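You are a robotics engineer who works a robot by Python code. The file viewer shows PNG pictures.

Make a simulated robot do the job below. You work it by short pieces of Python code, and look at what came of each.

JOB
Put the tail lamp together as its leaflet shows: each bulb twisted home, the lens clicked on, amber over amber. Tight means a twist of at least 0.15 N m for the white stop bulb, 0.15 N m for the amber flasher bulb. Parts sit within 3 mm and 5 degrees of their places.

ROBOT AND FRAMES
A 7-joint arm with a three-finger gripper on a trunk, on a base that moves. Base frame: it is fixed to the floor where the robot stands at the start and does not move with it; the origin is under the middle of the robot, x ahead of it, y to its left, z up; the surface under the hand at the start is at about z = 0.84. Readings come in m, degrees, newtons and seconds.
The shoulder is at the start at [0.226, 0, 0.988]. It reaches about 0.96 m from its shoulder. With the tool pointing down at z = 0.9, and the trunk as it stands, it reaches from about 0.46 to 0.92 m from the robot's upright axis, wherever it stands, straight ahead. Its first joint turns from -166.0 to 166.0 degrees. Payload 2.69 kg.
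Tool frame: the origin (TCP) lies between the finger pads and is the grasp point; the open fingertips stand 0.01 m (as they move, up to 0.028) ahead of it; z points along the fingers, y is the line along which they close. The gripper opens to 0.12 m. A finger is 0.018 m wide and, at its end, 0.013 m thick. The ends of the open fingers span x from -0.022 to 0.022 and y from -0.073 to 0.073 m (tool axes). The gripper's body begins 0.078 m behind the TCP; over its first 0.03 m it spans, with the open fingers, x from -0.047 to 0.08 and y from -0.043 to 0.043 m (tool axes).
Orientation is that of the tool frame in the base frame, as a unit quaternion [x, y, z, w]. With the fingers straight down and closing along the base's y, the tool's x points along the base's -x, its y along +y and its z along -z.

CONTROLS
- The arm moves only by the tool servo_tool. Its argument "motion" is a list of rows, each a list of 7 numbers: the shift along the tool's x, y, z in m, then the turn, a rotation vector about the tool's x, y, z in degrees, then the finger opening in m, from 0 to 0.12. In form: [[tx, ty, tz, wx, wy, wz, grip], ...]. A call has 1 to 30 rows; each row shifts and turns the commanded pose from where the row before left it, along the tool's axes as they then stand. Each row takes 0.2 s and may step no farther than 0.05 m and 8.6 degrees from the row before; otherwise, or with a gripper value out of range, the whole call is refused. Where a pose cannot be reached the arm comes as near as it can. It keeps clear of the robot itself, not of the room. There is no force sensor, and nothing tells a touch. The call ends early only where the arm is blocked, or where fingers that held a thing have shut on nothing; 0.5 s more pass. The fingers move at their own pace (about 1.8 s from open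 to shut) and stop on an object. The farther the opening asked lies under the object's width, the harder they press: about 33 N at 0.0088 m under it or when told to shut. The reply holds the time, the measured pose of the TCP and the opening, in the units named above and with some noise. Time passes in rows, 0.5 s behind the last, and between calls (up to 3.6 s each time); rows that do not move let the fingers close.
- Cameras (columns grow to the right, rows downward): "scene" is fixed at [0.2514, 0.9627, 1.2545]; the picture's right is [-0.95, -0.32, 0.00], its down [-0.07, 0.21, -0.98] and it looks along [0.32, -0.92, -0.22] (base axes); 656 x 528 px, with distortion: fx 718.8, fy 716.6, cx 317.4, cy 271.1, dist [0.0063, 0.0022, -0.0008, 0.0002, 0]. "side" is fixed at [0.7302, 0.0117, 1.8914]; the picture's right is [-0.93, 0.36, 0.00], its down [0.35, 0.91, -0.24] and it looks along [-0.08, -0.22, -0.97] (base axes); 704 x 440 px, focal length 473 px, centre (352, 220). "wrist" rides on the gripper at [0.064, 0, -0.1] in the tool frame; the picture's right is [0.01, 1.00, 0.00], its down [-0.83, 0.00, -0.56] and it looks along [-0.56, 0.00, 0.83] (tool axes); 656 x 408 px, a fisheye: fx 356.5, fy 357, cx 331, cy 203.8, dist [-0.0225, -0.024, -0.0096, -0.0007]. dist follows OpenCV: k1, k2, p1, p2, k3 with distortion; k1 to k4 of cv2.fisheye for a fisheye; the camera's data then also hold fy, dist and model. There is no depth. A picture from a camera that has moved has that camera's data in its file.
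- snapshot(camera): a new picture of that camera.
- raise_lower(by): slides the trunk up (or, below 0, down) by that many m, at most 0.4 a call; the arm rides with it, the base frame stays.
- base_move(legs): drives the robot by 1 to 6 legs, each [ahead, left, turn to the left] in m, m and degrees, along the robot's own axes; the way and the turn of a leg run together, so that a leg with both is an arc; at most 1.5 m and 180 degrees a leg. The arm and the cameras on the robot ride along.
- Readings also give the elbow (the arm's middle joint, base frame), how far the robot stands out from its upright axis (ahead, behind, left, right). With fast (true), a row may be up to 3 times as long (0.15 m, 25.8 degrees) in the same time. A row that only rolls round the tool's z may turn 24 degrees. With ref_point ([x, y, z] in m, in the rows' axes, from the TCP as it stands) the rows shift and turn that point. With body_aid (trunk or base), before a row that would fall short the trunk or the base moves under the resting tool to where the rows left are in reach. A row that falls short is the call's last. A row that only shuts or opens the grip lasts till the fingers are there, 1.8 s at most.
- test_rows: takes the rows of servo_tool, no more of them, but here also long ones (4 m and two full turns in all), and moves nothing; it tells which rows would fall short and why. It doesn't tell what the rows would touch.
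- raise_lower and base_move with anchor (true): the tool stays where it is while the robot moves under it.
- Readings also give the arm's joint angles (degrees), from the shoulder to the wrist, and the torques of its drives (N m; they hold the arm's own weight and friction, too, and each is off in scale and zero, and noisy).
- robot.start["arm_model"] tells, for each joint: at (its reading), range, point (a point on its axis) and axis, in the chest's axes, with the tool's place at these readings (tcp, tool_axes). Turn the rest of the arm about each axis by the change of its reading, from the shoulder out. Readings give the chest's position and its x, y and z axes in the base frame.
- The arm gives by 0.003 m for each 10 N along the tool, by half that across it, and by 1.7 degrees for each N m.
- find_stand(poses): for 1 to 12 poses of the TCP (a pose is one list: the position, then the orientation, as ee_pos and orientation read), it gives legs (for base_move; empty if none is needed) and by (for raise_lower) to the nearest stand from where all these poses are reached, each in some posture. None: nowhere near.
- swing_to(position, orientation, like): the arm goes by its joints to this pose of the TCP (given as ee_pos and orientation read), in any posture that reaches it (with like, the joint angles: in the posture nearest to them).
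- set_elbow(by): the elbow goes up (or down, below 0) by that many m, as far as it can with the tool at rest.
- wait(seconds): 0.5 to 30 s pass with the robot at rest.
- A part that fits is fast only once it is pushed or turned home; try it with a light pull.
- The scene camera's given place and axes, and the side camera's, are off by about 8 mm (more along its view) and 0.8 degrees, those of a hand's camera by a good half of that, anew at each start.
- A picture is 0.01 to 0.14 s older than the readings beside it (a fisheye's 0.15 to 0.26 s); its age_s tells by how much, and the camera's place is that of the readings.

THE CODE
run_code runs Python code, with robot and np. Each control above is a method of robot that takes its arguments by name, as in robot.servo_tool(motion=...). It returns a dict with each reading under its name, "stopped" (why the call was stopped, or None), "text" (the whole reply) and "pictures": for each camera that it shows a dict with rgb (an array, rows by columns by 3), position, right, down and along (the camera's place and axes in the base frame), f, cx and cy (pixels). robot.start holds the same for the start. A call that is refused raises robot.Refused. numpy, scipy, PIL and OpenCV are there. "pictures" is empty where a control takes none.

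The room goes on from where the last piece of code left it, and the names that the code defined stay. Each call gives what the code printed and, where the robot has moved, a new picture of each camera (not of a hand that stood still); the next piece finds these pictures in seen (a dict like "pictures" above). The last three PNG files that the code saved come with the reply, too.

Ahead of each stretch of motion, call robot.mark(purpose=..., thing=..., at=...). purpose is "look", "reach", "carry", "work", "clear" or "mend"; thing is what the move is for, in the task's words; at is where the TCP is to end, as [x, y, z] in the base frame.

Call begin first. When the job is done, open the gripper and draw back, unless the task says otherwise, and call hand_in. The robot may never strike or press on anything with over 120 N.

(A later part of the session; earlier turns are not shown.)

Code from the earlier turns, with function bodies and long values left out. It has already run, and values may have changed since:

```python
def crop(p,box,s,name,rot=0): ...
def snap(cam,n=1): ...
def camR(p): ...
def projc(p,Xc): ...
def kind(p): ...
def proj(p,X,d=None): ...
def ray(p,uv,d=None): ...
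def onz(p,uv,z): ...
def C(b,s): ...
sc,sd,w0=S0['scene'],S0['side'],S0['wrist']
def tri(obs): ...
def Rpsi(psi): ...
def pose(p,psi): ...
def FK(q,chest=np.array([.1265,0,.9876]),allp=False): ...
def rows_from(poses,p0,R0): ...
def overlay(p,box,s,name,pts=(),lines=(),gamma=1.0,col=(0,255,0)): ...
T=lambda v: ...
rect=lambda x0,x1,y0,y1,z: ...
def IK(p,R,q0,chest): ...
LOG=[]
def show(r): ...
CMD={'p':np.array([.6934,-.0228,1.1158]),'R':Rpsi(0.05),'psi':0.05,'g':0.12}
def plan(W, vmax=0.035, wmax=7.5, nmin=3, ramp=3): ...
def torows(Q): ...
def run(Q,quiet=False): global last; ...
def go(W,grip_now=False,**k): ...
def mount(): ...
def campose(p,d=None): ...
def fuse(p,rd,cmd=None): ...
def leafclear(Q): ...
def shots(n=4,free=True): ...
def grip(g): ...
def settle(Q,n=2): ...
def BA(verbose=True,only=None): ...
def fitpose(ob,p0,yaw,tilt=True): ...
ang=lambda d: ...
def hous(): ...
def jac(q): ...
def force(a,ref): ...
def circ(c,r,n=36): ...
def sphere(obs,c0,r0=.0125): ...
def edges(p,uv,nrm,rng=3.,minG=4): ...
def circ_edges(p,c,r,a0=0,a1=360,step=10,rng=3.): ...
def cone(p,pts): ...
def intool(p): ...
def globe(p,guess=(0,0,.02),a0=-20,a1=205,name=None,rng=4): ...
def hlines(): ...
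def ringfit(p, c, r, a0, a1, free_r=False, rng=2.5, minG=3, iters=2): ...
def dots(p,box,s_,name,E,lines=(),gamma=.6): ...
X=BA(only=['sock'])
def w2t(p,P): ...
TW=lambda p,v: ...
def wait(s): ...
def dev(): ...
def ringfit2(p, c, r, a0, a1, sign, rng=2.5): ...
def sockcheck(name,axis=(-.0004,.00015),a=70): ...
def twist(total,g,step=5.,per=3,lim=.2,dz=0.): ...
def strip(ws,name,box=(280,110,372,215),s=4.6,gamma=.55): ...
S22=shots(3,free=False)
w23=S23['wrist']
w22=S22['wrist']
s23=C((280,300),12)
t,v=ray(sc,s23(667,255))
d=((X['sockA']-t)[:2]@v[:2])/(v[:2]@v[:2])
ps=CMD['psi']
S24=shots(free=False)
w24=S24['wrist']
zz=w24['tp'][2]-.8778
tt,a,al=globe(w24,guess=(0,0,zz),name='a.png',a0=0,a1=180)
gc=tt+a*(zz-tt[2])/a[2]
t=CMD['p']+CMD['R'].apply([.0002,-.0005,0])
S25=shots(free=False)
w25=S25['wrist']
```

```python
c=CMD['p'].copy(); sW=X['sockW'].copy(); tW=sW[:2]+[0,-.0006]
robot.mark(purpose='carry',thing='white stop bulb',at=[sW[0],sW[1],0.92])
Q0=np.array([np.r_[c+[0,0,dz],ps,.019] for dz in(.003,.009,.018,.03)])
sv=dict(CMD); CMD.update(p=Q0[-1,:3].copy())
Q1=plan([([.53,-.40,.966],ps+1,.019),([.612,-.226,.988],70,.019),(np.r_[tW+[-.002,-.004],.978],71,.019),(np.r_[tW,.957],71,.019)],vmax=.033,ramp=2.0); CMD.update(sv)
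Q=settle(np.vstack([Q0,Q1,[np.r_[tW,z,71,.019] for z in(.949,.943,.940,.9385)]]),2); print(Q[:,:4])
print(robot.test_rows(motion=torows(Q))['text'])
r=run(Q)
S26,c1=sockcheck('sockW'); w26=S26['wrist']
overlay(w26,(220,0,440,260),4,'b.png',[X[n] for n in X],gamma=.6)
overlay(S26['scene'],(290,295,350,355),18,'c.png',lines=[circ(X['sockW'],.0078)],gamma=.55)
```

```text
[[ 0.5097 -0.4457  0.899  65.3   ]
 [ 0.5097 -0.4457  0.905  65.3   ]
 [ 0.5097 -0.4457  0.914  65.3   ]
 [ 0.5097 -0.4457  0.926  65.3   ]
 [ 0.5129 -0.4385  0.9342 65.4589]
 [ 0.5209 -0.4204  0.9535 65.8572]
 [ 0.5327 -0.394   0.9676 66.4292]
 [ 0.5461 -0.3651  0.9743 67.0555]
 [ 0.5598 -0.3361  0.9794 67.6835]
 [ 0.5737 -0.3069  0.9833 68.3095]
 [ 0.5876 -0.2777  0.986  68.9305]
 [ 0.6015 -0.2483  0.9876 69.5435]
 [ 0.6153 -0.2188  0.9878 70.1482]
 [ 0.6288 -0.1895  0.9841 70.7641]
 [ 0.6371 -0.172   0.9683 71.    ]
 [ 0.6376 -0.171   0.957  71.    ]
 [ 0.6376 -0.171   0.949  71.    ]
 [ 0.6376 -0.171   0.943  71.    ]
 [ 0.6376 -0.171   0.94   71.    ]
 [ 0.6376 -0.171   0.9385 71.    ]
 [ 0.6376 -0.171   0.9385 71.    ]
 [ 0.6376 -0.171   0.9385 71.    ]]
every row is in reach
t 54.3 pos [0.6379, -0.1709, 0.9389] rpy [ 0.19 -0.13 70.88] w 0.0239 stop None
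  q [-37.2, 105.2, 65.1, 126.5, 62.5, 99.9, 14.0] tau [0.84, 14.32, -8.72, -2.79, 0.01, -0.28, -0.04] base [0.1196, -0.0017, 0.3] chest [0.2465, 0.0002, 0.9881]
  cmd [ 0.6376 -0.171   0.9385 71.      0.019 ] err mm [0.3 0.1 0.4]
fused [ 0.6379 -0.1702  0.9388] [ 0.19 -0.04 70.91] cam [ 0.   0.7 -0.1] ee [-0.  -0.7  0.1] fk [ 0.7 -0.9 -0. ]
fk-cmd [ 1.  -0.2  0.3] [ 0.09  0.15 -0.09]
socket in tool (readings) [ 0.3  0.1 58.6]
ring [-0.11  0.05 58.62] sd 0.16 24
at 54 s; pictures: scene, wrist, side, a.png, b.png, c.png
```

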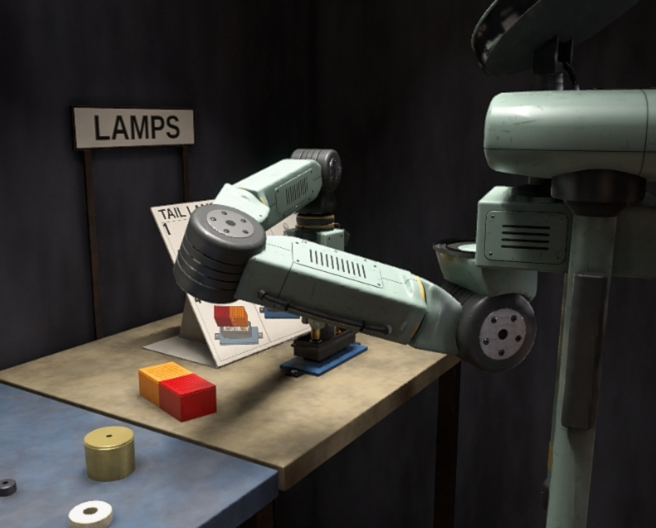

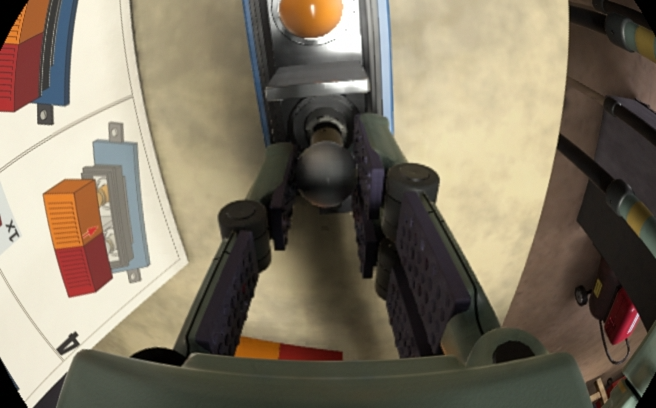

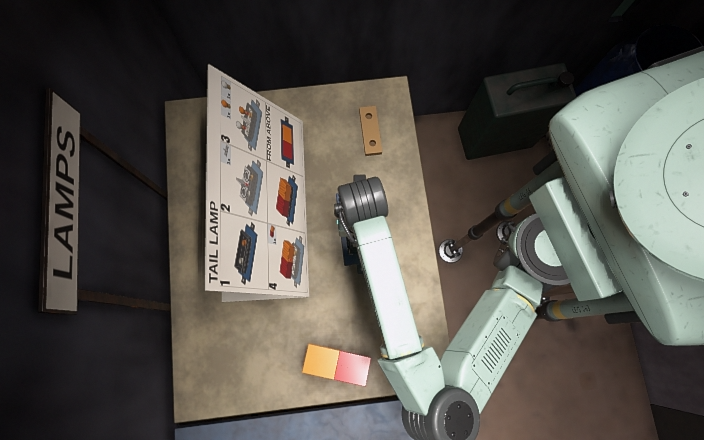

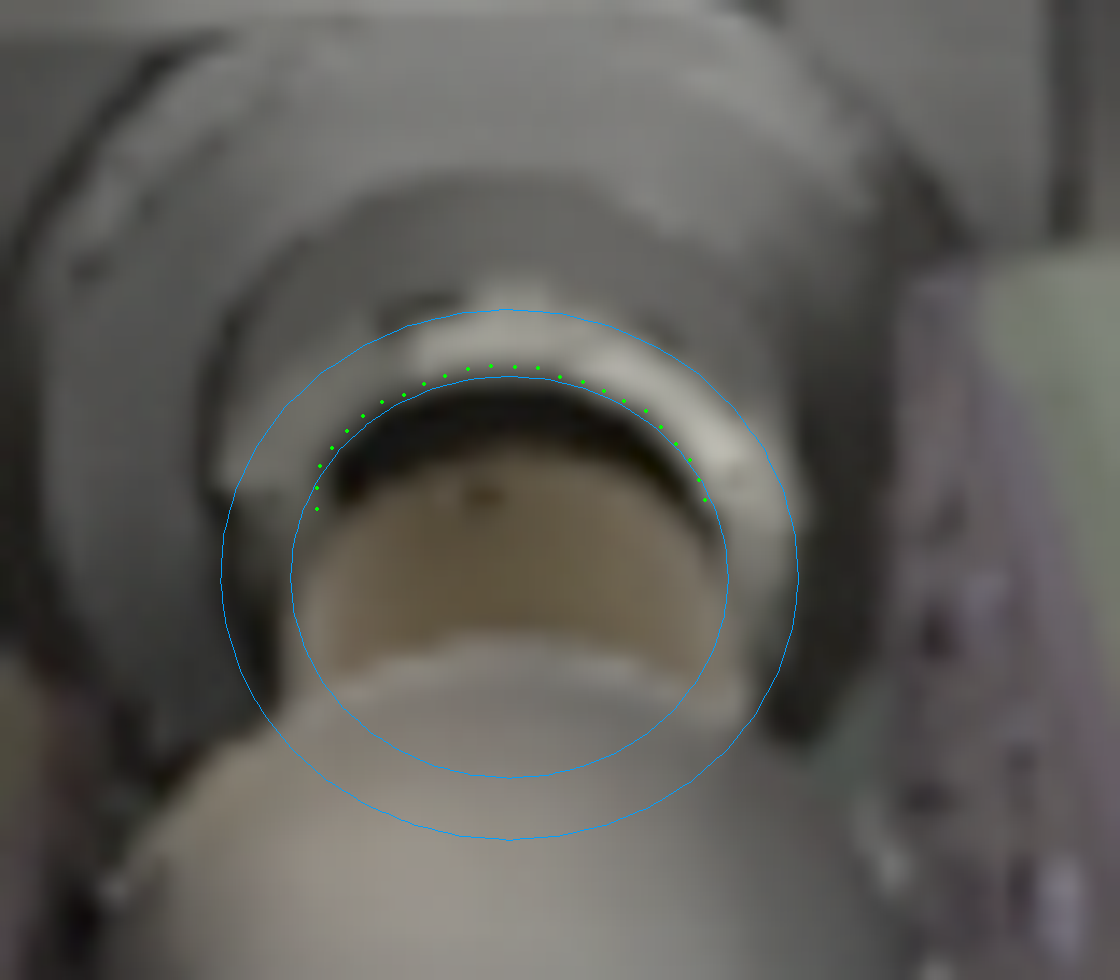

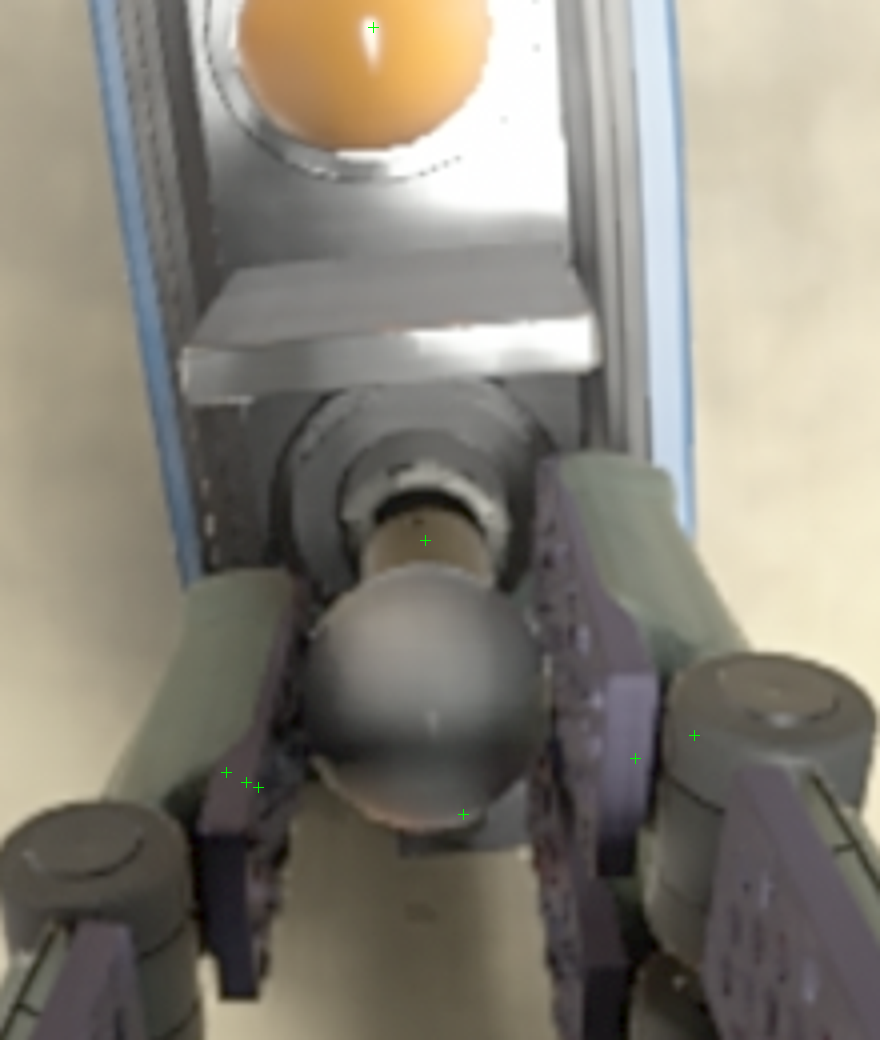

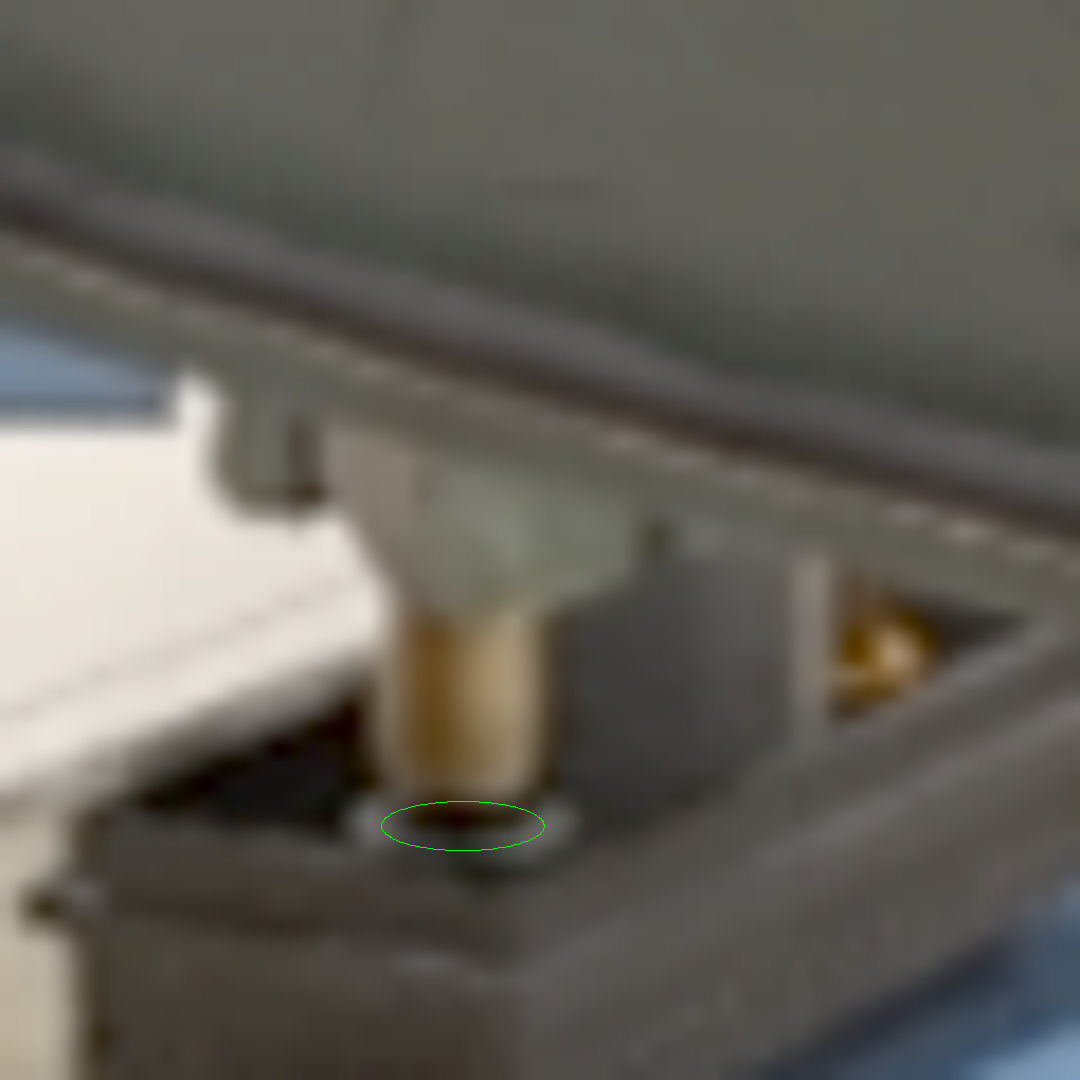

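```python
ref=LOG[-1]; t=CMD['p']+CMD['R'].apply([0,-.0002,0])
r=run(np.array([np.r_[t+[0,0,dz],71,.019] for dz in(-.0015,-.0035,-.005,-.0065,-.008,-.0095)])); F=force(LOG[-1],ref); dev()
if F[2]>-5 and r['ee_pos'][2]-CMD['p'][2]<.003:
    r=run(np.array([np.r_[t[:2],z,71,.019] for z in(.927,.925,.923,.921,.919,.918,.918)])); F=force(LOG[-1],ref)
S27,c1=sockcheck('sockW')
overlay(S27['scene'],(290,295,350,355),18,'c.png',lines=[circ(X['sockW'],.0078)],gamma=.55)
strip([w26,S27['wrist']],'b.png')
```

```text
t 56.0 pos [0.6377, -0.1717, 0.9296] rpy [ 0.19 -0.13 70.88] w 0.0239 stop None
  q [-37.1, 104.6, 66.4, 127.2, 63.6, 99.0, 13.7] tau [0.97, 13.56, -8.93, -2.46, -0.02, -0.18, -0.03] base [0.1196, -0.0017, 0.3] chest [0.2465, 0.0003, 0.988]
  cmd [ 0.6378 -0.1711  0.929  71.      0.019 ] err mm [-0.1 -0.6  0.6]
  F [-0.26  0.31 -0.62 -0.02] fk [ 0.6388 -0.1726  0.9286] [ 0.26  0.05 71.01]
fk-cmd [ 1.  -1.5 -0.4] [0.04 0.26 0.01]
t 57.4 pos [0.6378, -0.1706, 0.9193] rpy [ 0.16  0.03 70.88] w 0.0239 stop None
  q [-37.3, 103.9, 67.4, 128.1, 64.7, 98.3, 13.6] tau [0.61, 12.7, -6.54, -2.39, 0.5, 0.06, 0.01] base [0.1196, -0.0017, 0.3] chest [0.2462, 0.0003, 0.9882]
  cmd [ 0.6378 -0.1711  0.918  71.      0.019 ] err mm [0.  0.5 1.3]
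  F [ 2.23  0.98 -7.41 -0.05] fk [ 0.6385 -0.1721  0.9194] [ 0.21  0.1  70.92]
fused [ 0.6379 -0.1707  0.9194] [ 0.21  0.13 70.9 ] cam [ 0.1 -0.1  0.1] ee [-0.1  0.1 -0.1] fk [ 0.6 -1.4 -0. ]
fk-cmd [ 0.8 -1.   1.4] [-0.03  0.23 -0.08]
socket in tool (readings) [-0.2  0.3 39.3]
ring [ 0.27  1.63 39.28] sd 0.36 20
at 57 s; pictures: scene, wrist, side, a.png, c.png, b.png
```

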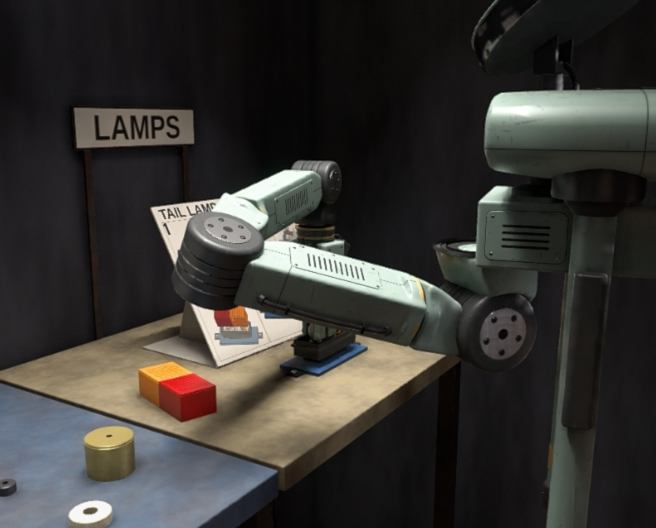

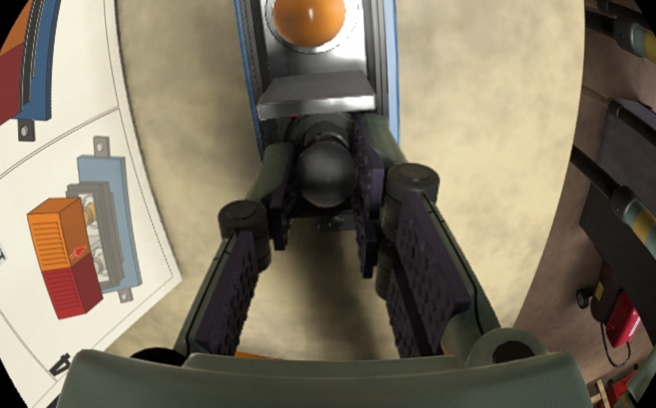

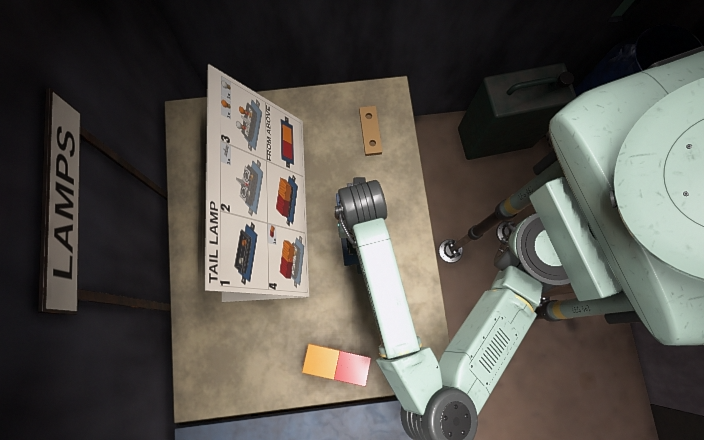

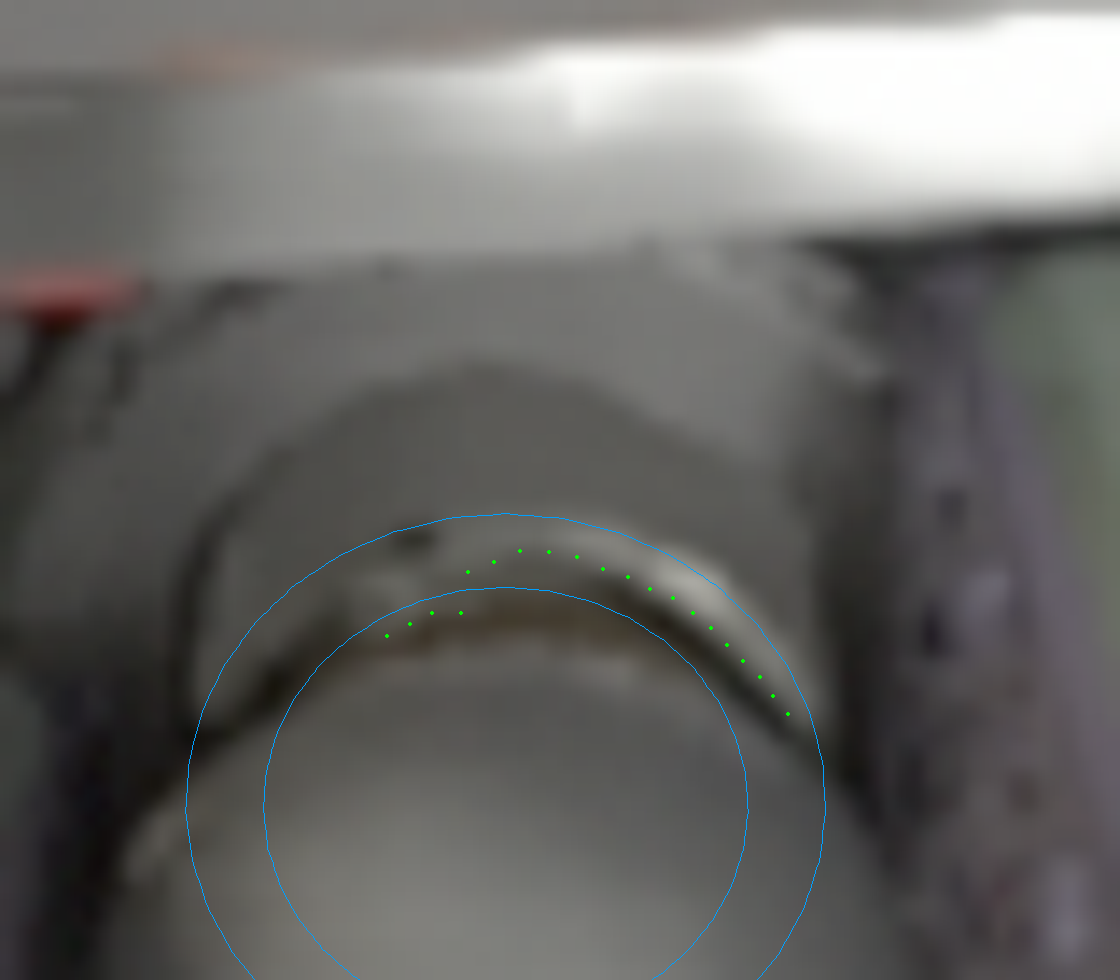

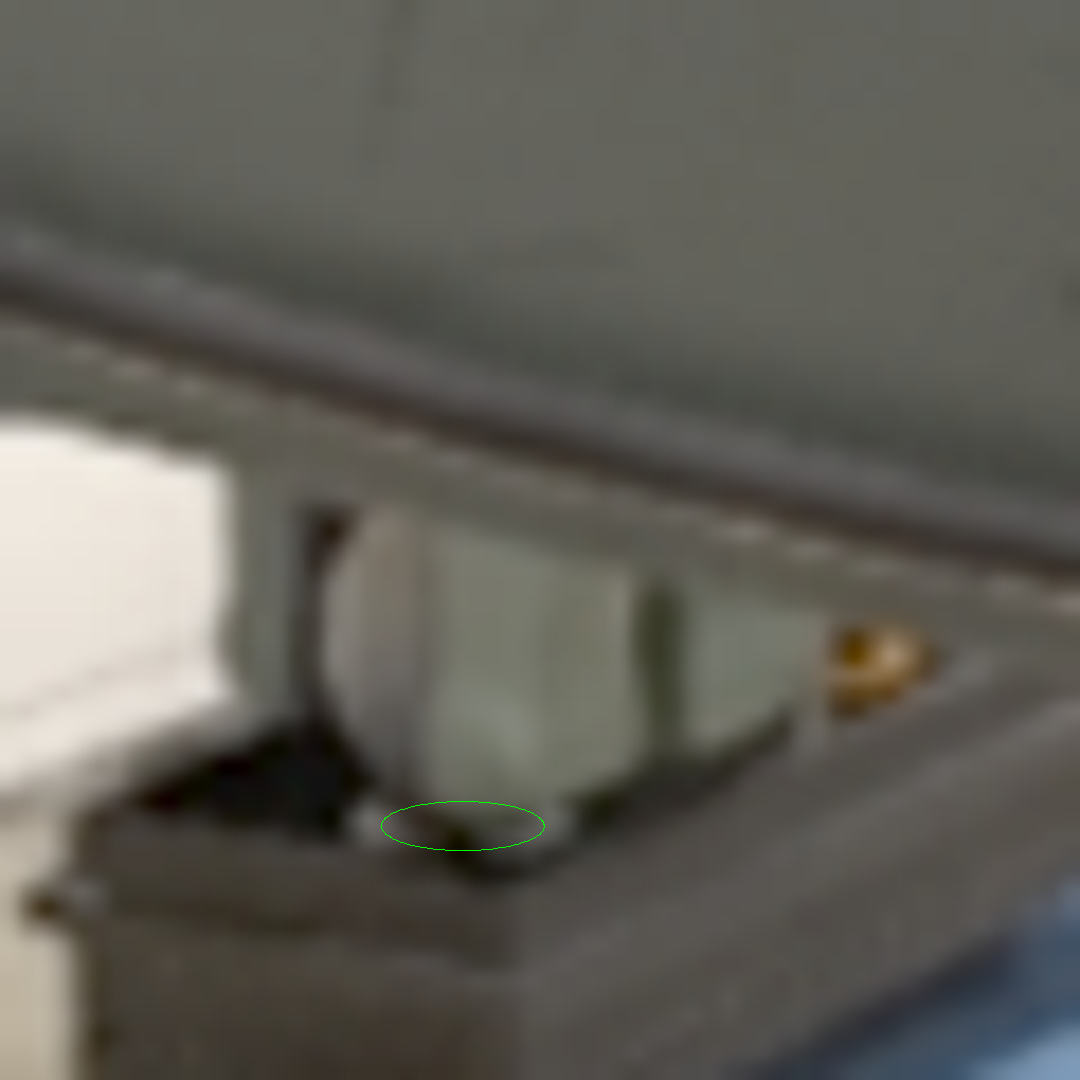

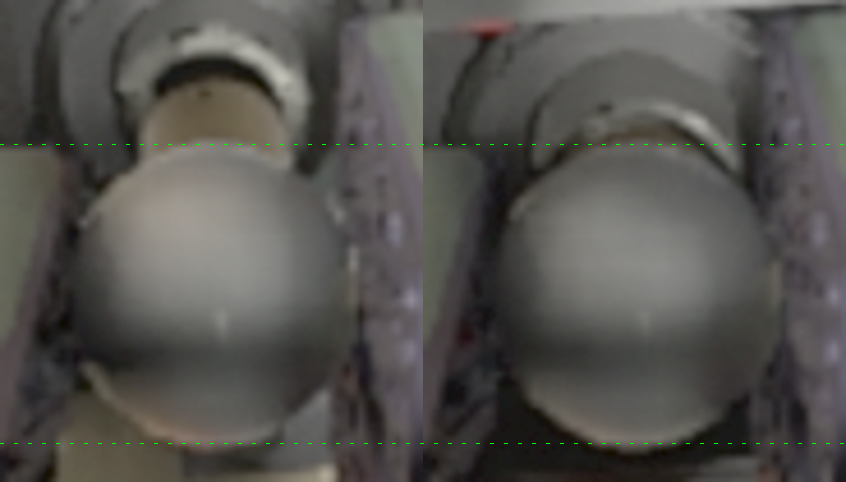

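```python
robot.mark(purpose='work',thing='white stop bulb',at=[.6377,-.1707,.918])
c=CMD['p'].copy()
print(robot.test_rows(motion=torows(np.array([np.r_[c,71-7.5*(i+1),.015] for i in range(18)])))['text'])
Q=np.array([np.r_[c+np.array([-.0002,0,-.0013])*min(1,(i+1)/3),71-d,.015] for i,d in enumerate((4,11,18,25,32,39,46,53,60))])
r=run(Q); force(LOG[-1],ref); dev()
if abs(r['joint torques'][6])<.25: r=twist(75,.015,lim=.26,dz=-.0005)
```

```text
every row is in reach
t 59.7 pos [0.6369, -0.172, 0.9197] rpy [-0.1   0.13 11.36] w 0.0235 stop None
  q [-37.4, 104.2, 67.3, 128.2, 64.5, 98.2, 73.1] tau [1.32, 12.62, -7.4, -1.55, 0.22, -0.17, -0.05] base [0.1196, -0.0017, 0.3] chest [0.2457, 0.0006, 0.9868]
  cmd [ 0.6376 -0.1711  0.9167 11.      0.015 ] err mm [-0.7 -0.9  3. ]
  F [ 0.46  0.08 -6.78 -0.02] fk [ 0.6377 -0.1719  0.9203] [ 0.06  0.11 11.38]
fk-cmd [ 0.2 -0.8  3.6] [0.03 0.12 0.38]
t 60.7 pos [0.6368, -0.1719, 0.9196] rpy [ 0.    0.   -3.55] w 0.0235 stop None
  q [-36.9, 103.1, 66.9, 128.3, 65.1, 99.1, 87.5] tau [1.24, 12.48, -7.34, -1.87, -0.04, -0.07, 0.11] base [0.1196, -0.0017, 0.3] chest [0.2446, 0.0005, 0.9877]
  cmd [ 0.6376 -0.1711  0.9166 -4.      0.015 ] err mm [-0.8 -0.8  3. ]
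  F [-0.1   0.6  -5.64 -0.16] fk [ 0.6375 -0.1725  0.9197] [-0.07  0.06 -3.62]
fk-cmd [-0.1 -1.5  3.1] [-0.06  0.07  0.38]
t 61.6 pos [0.6367, -0.1717, 0.9194] rpy [ -0.13   0.09 -18.53] w 0.0235 stop None
  q [-37.4, 104.0, 67.3, 128.3, 64.6, 98.2, 103.0] tau [1.53, 13.04, -7.63, -2.03, 0.07, -0.1, 0.13] base [0.1196, -0.0017, 0.3] chest [0.2448, 0.0005, 0.9872]
  cmd [  0.6376  -0.1711   0.9165 -19.       0.015 ] err mm [-0.9 -0.6  2.9]
  F [ 0.26  0.38 -4.51 -0.19] fk [ 0.6374 -0.172   0.9196] [ -0.11   0.14 -18.6 ]
fk-cmd [-0.2 -0.9  3.1] [-0.05  0.17  0.4 ]
t 62.6 pos [0.6375, -0.1699, 0.9185] rpy [ -0.4    0.12 -33.25] w 0.024 stop None
  q [-37.3, 103.3, 67.2, 128.4, 64.9, 98.5, 117.6] tau [1.0, 13.35, -7.73, -1.96, 0.36, 0.05, 0.28] base [0.1195, -0.0017, 0.3] chest [0.2446, 0.0005, 0.9879]
  cmd [  0.6376  -0.1711   0.9164 -34.       0.015 ] err mm [-0.1  1.2  2.1]
  F [ 1.52  1.   -4.63 -0.34] fk [ 0.6372 -0.172   0.9183] [ -0.38   0.13 -33.37]
fk-cmd [-0.3 -0.9  1.9] [-0.24  0.32  0.63]
at 63 s; pictures: scene, wrist, side
```

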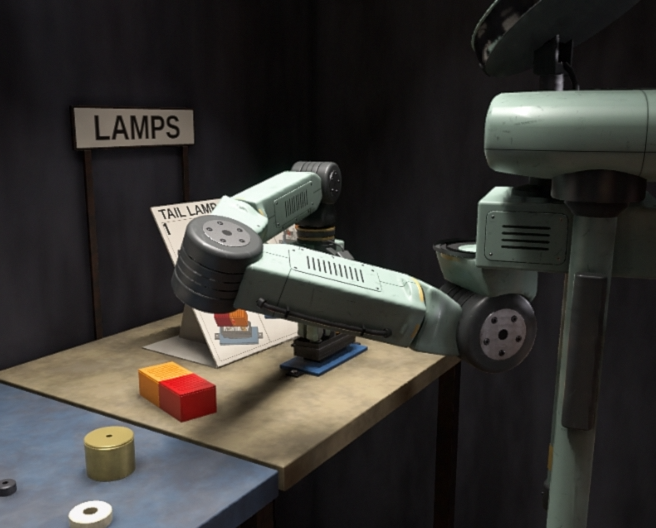

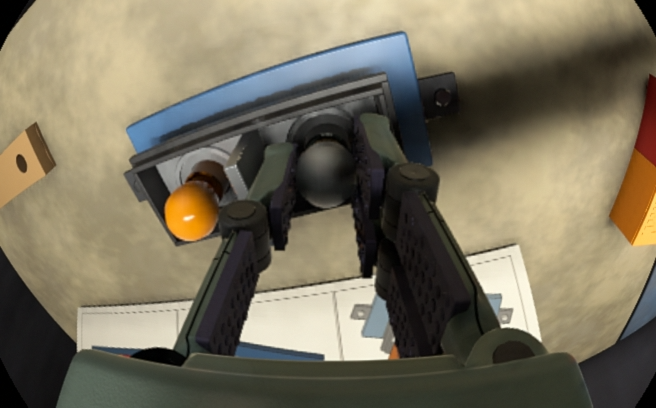

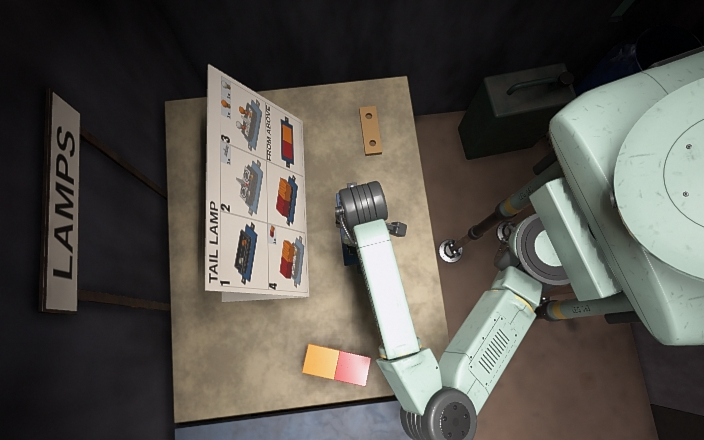

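```python
r=twist(15,.015,lim=.6); 
c=CMD['p'].copy(); ps=CMD['psi']
r=run(np.array([np.r_[c+[0,0,dz],ps,.015] for dz in(.0015,.003,.004,.004)])); force(LOG[-1],ref); dev()
S28=shots(4,free=False); w28=S28['wrist']
overlay(w28,(130,10,490,280),3.5,'a.png',[X[n] for n in X],gamma=.6)
strip([w26,S27['wrist'],w28],'b.png')
```

```text
t 63.5 pos [0.6377, -0.1699, 0.9182] rpy [  0.12   0.3  -48.31] w 0.0235 stop None
  q [-37.3, 104.4, 67.7, 128.2, 64.6, 98.1, 132.8] tau [1.61, 13.23, -8.09, -3.06, 0.89, -0.52, 0.34] base [0.1196, -0.0017, 0.3] chest [0.2446, 0.0005, 0.9875]
  cmd [  0.6376  -0.1711   0.9164 -49.       0.015 ] err mm [0.1 1.2 1.8]
  F [ 3.72 -1.66 -4.01 -0.39] fk [ 0.6379 -0.1719  0.9187] [  0.15   0.34 -48.31]
fk-cmd [ 0.3 -0.8  2.3] [0.36 0.11 0.69]
t 64.4 pos [0.6376, -0.1698, 0.9182] rpy [  0.16   0.2  -48.31] w 0.0235 stop None
  q [-37.4, 104.4, 67.5, 128.4, 64.5, 98.1, 132.8] tau [1.0, 14.83, -11.49, -3.31, 0.25, -0.14, 0.2] base [0.1196, -0.0017, 0.3] chest [0.2463, -0.0002, 0.9875]
  cmd [  0.6376  -0.1711   0.9204 -49.       0.015 ] err mm [ 0.   1.3 -2.2]
  F [ 0.8   0.36  6.85 -0.27] fk [ 0.6368 -0.1715  0.9192] [  0.15   0.26 -48.45]
fk-cmd [-0.8 -0.4 -1.2] [0.29 0.06 0.55]
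fused [ 0.6362 -0.1699  0.9181] [  0.15   0.23 -48.42] cam [-1.4 -0.1 -0.1] ee [1.4 0.1 0.1] fk [ 0.6 -1.6  1.1]
at 64 s; pictures: scene, wrist, side, a.png, b.png
```

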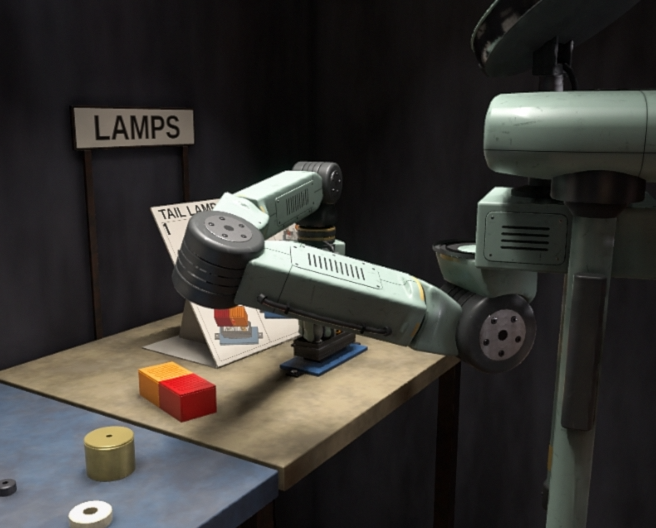

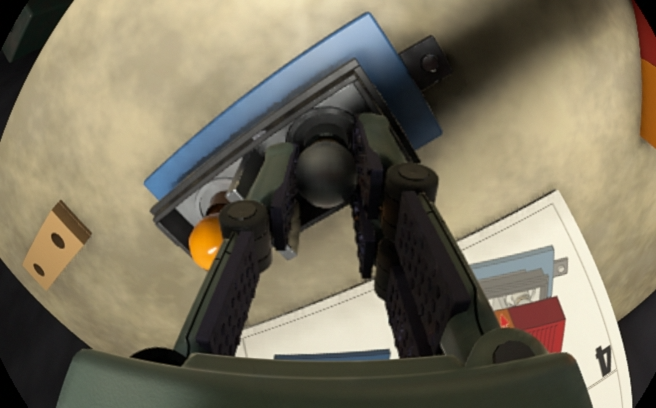

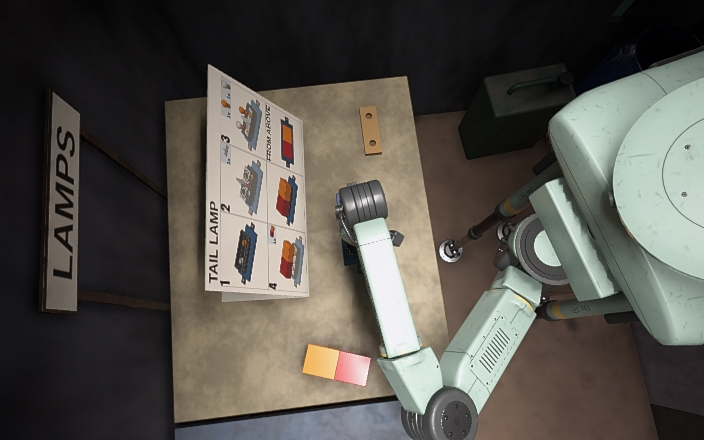

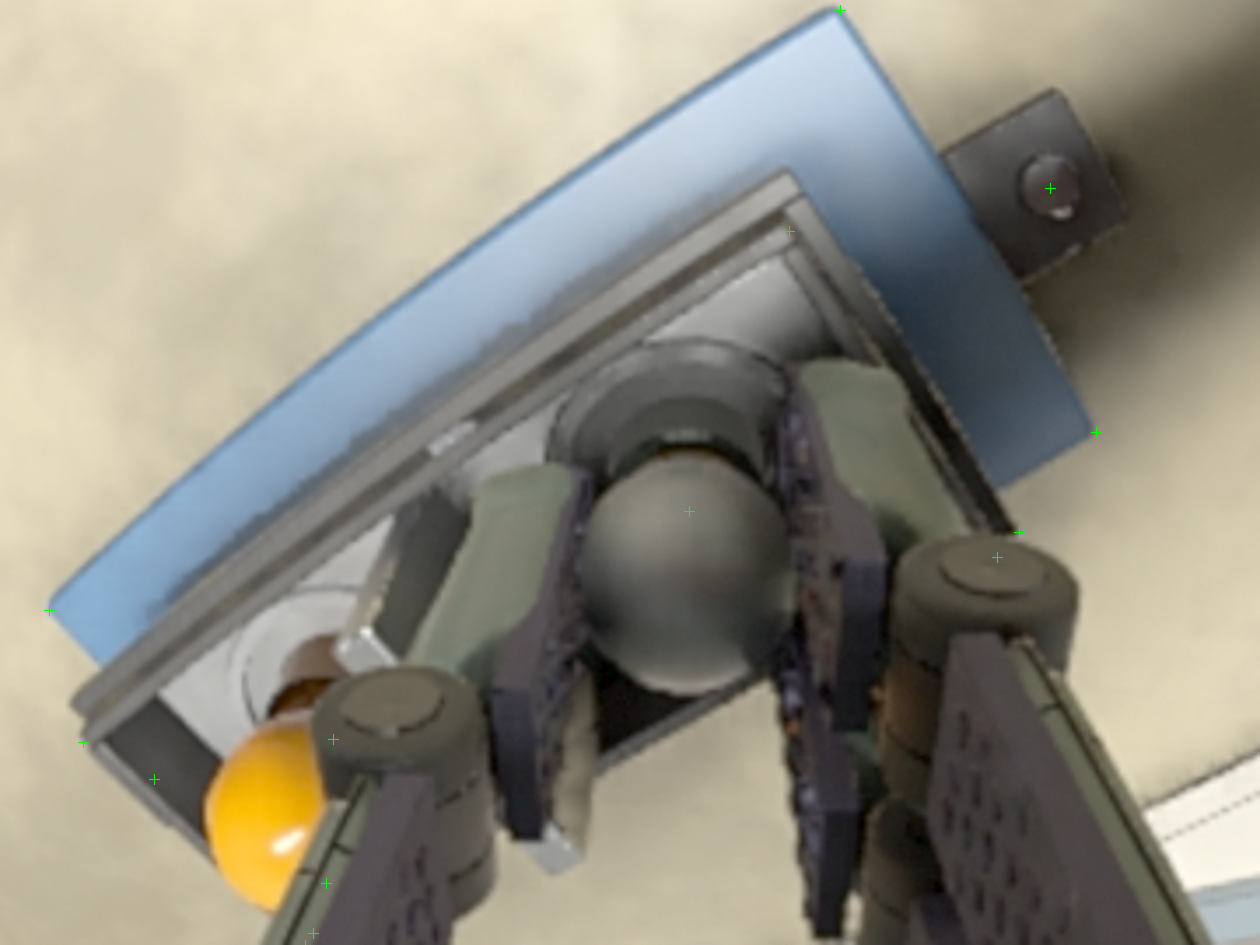

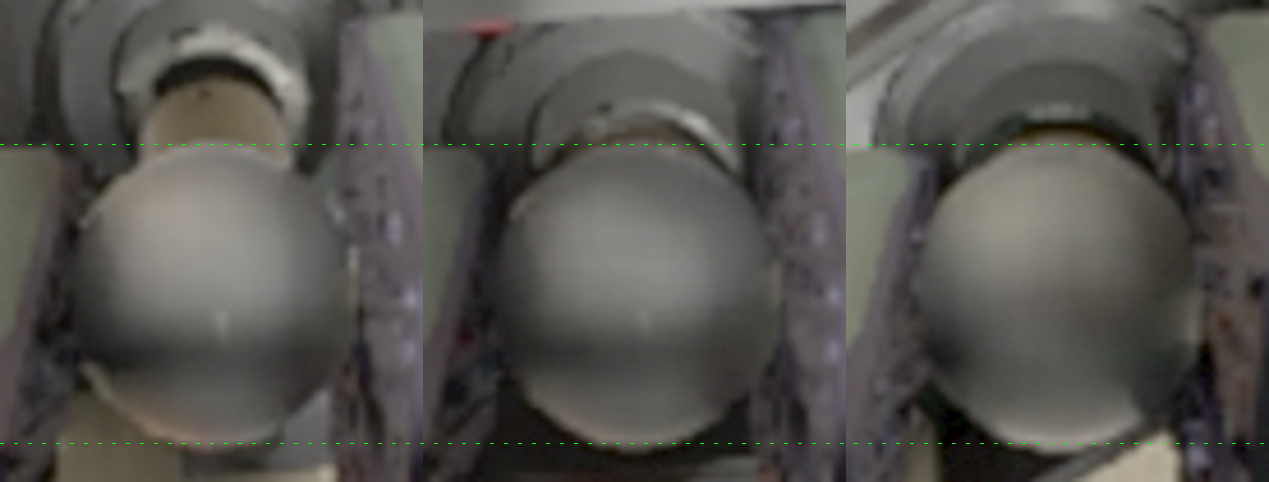

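```python
lc=np.mean([X['lens'+k] for k in('AP','AM','RP','RM')],0); la_=ang(X['lensAP']+X['lensAM']-X['lensRP']-X['lensRM'])
LL=np.linalg.norm(X['lensAP']+X['lensAM']-X['lensRP']-X['lensRM'])/2; LW=np.linalg.norm(X['lensAP']-X['lensAM']+X['lensRP']-X['lensRM'])/2; LH=lc[2]-X['lensAMb'][2]
print(lc,la_,LL,LW,LH)
c=CMD['p'].copy(); ps=CMD['psi']; c[:2]+=[.0002,.0004]
gL=np.r_[lc[:2]+[0,-.0004],.880]; pL=la_+180
sv=dict(CMD); CMD.update(p=np.r_[c[:2],.952],g=.0295)
Q1=plan([([.66,-.12,.968],ps+35,.085),(np.r_[gL[:2]+[-.012,-.02],.955],pL-22,.085),(np.r_[gL[:2],.922],pL,.085)],wmax=8.4,ramp=2); Q1[:,4]=.085; CMD.update(sv)
Q2=settle(np.array([np.r_[gL[:2],z,pL,.078] for z in(.909,.897,.888,.8825,.880)]),2)
Q0=np.array([np.r_[c[:2],z,ps,.0295] for z in(.923,.930,.940,.952)])
print(len(Q1),leafclear(np.vstack([Q1,Q2])).round(3)); tr=robot.test_rows(motion=torows(np.vstack([Q0[-1:],Q1[1::2],Q2[-1:]])))['text']; print(tr)
assert 'every' in tr and leafclear(np.vstack([Q1,Q2])).min()>.03
robot.mark(purpose='clear',thing='white stop bulb',at=[c[0],c[1],.952])
r=run(np.array([np.r_[c[:2],.9185,ps,.0295]]*3)); 
assert r['width']>.028
r=run(Q0)
robot.mark(purpose='reach',thing='lens',at=gL.tolist())
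r=run(Q1); r=run(Q2); dev()
S29=shots(free=False); w29=S29['wrist']
overlay(w29,(170,0,490,340),3.5,'a.png',lines=[[X['lens'+k] for k in('AP','AM','RM','RP','AP')]],gamma=.8)
overlay(S29['scene'],(275,300,375,380),12,'b.png',gamma=.6)
overlay(S29['side'],(320,175,395,285),10,'c.png',gamma=.8)
```

```text
[0.7755 0.0636 0.8792] -32.50212907501214 0.13270122025696926 0.05738718572691125 0.0409258323559093
25 [0.105 0.111 0.119 0.126 0.127 0.118 0.109 0.101 0.093 0.086 0.08  0.076 0.077 0.076 0.074 0.079 0.089 0.103 0.118 0.115 0.118 0.12  0.117 0.11
 0.108 0.104 0.1   0.098 0.097 0.096 0.096 0.096]
every row is in reach
t 65.1 pos [0.6379, -0.171, 0.9202] rpy [  0.04  -0.36 -48.77] w 0.029 stop None
  q [-37.6, 104.1, 67.2, 128.4, 64.8, 98.0, 133.5] tau [0.65, 13.08, -8.59, -2.07, 0.05, -0.27, 0.02] base [0.1196, -0.0017, 0.3] chest [0.246, 0.0, 0.9878]
  cmd [  0.6378  -0.1707   0.9185 -49.       0.0295] err mm [ 0.1 -0.3  1.7]
t 66.3 pos [0.6381, -0.1682, 0.9538] rpy [  0.14  -0.31 -48.77] w 0.029 stop None
  q [-37.6, 106.7, 63.4, 125.5, 60.8, 100.4, 134.4] tau [0.69, 13.98, -8.39, -3.07, -0.02, -0.15, 0.0] base [0.1196, -0.0017, 0.3] chest [0.2458, 0.0, 0.9877]
  cmd [  0.6378  -0.1707   0.952  -49.       0.0295] err mm [0.3 2.5 1.8]
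t 71.6 pos [0.7749, 0.063, 0.9226] rpy [  0.     0.   147.84] w 0.0852 stop None
  q [-68.5, 111.6, 78.0, 111.1, 65.5, 92.7, -13.3] tau [0.18, 15.95, -9.86, -2.1, 0.01, -0.31, 0.05] base [0.1196, -0.0017, 0.3] chest [0.246, -0.0001, 0.9876]
  cmd [  0.7755   0.0632   0.922  147.4979   0.085 ] err mm [-0.6 -0.2  0.6]
t 73.1 pos [0.7746, 0.062, 0.8819] rpy [  0.     0.   147.84] w 0.0782 stop None
  q [-68.2, 109.0, 82.1, 113.8, 69.4, 89.2, -14.5] tau [0.82, 15.75, -10.22, -2.06, 0.0, -0.29, -0.07] base [0.1196, -0.0017, 0.3] chest [0.246, -0.0001, 0.9876]
  cmd [  0.7755   0.0632   0.88   147.4979   0.078 ] err mm [-0.9 -1.2  1.9]
fk-cmd [-0.6 -2.3  2.3] [-0.12  0.01  0.21]
fused [0.775  0.0624 0.8813] [  0.07   0.04 147.79] cam [ 0.4  0.4 -0.6] ee [-0.4 -0.4  0.6] fk [-0.1 -1.6  1. ]
at 73 s; pictures: scene, wrist, side, a.png, b.png, c.png
```

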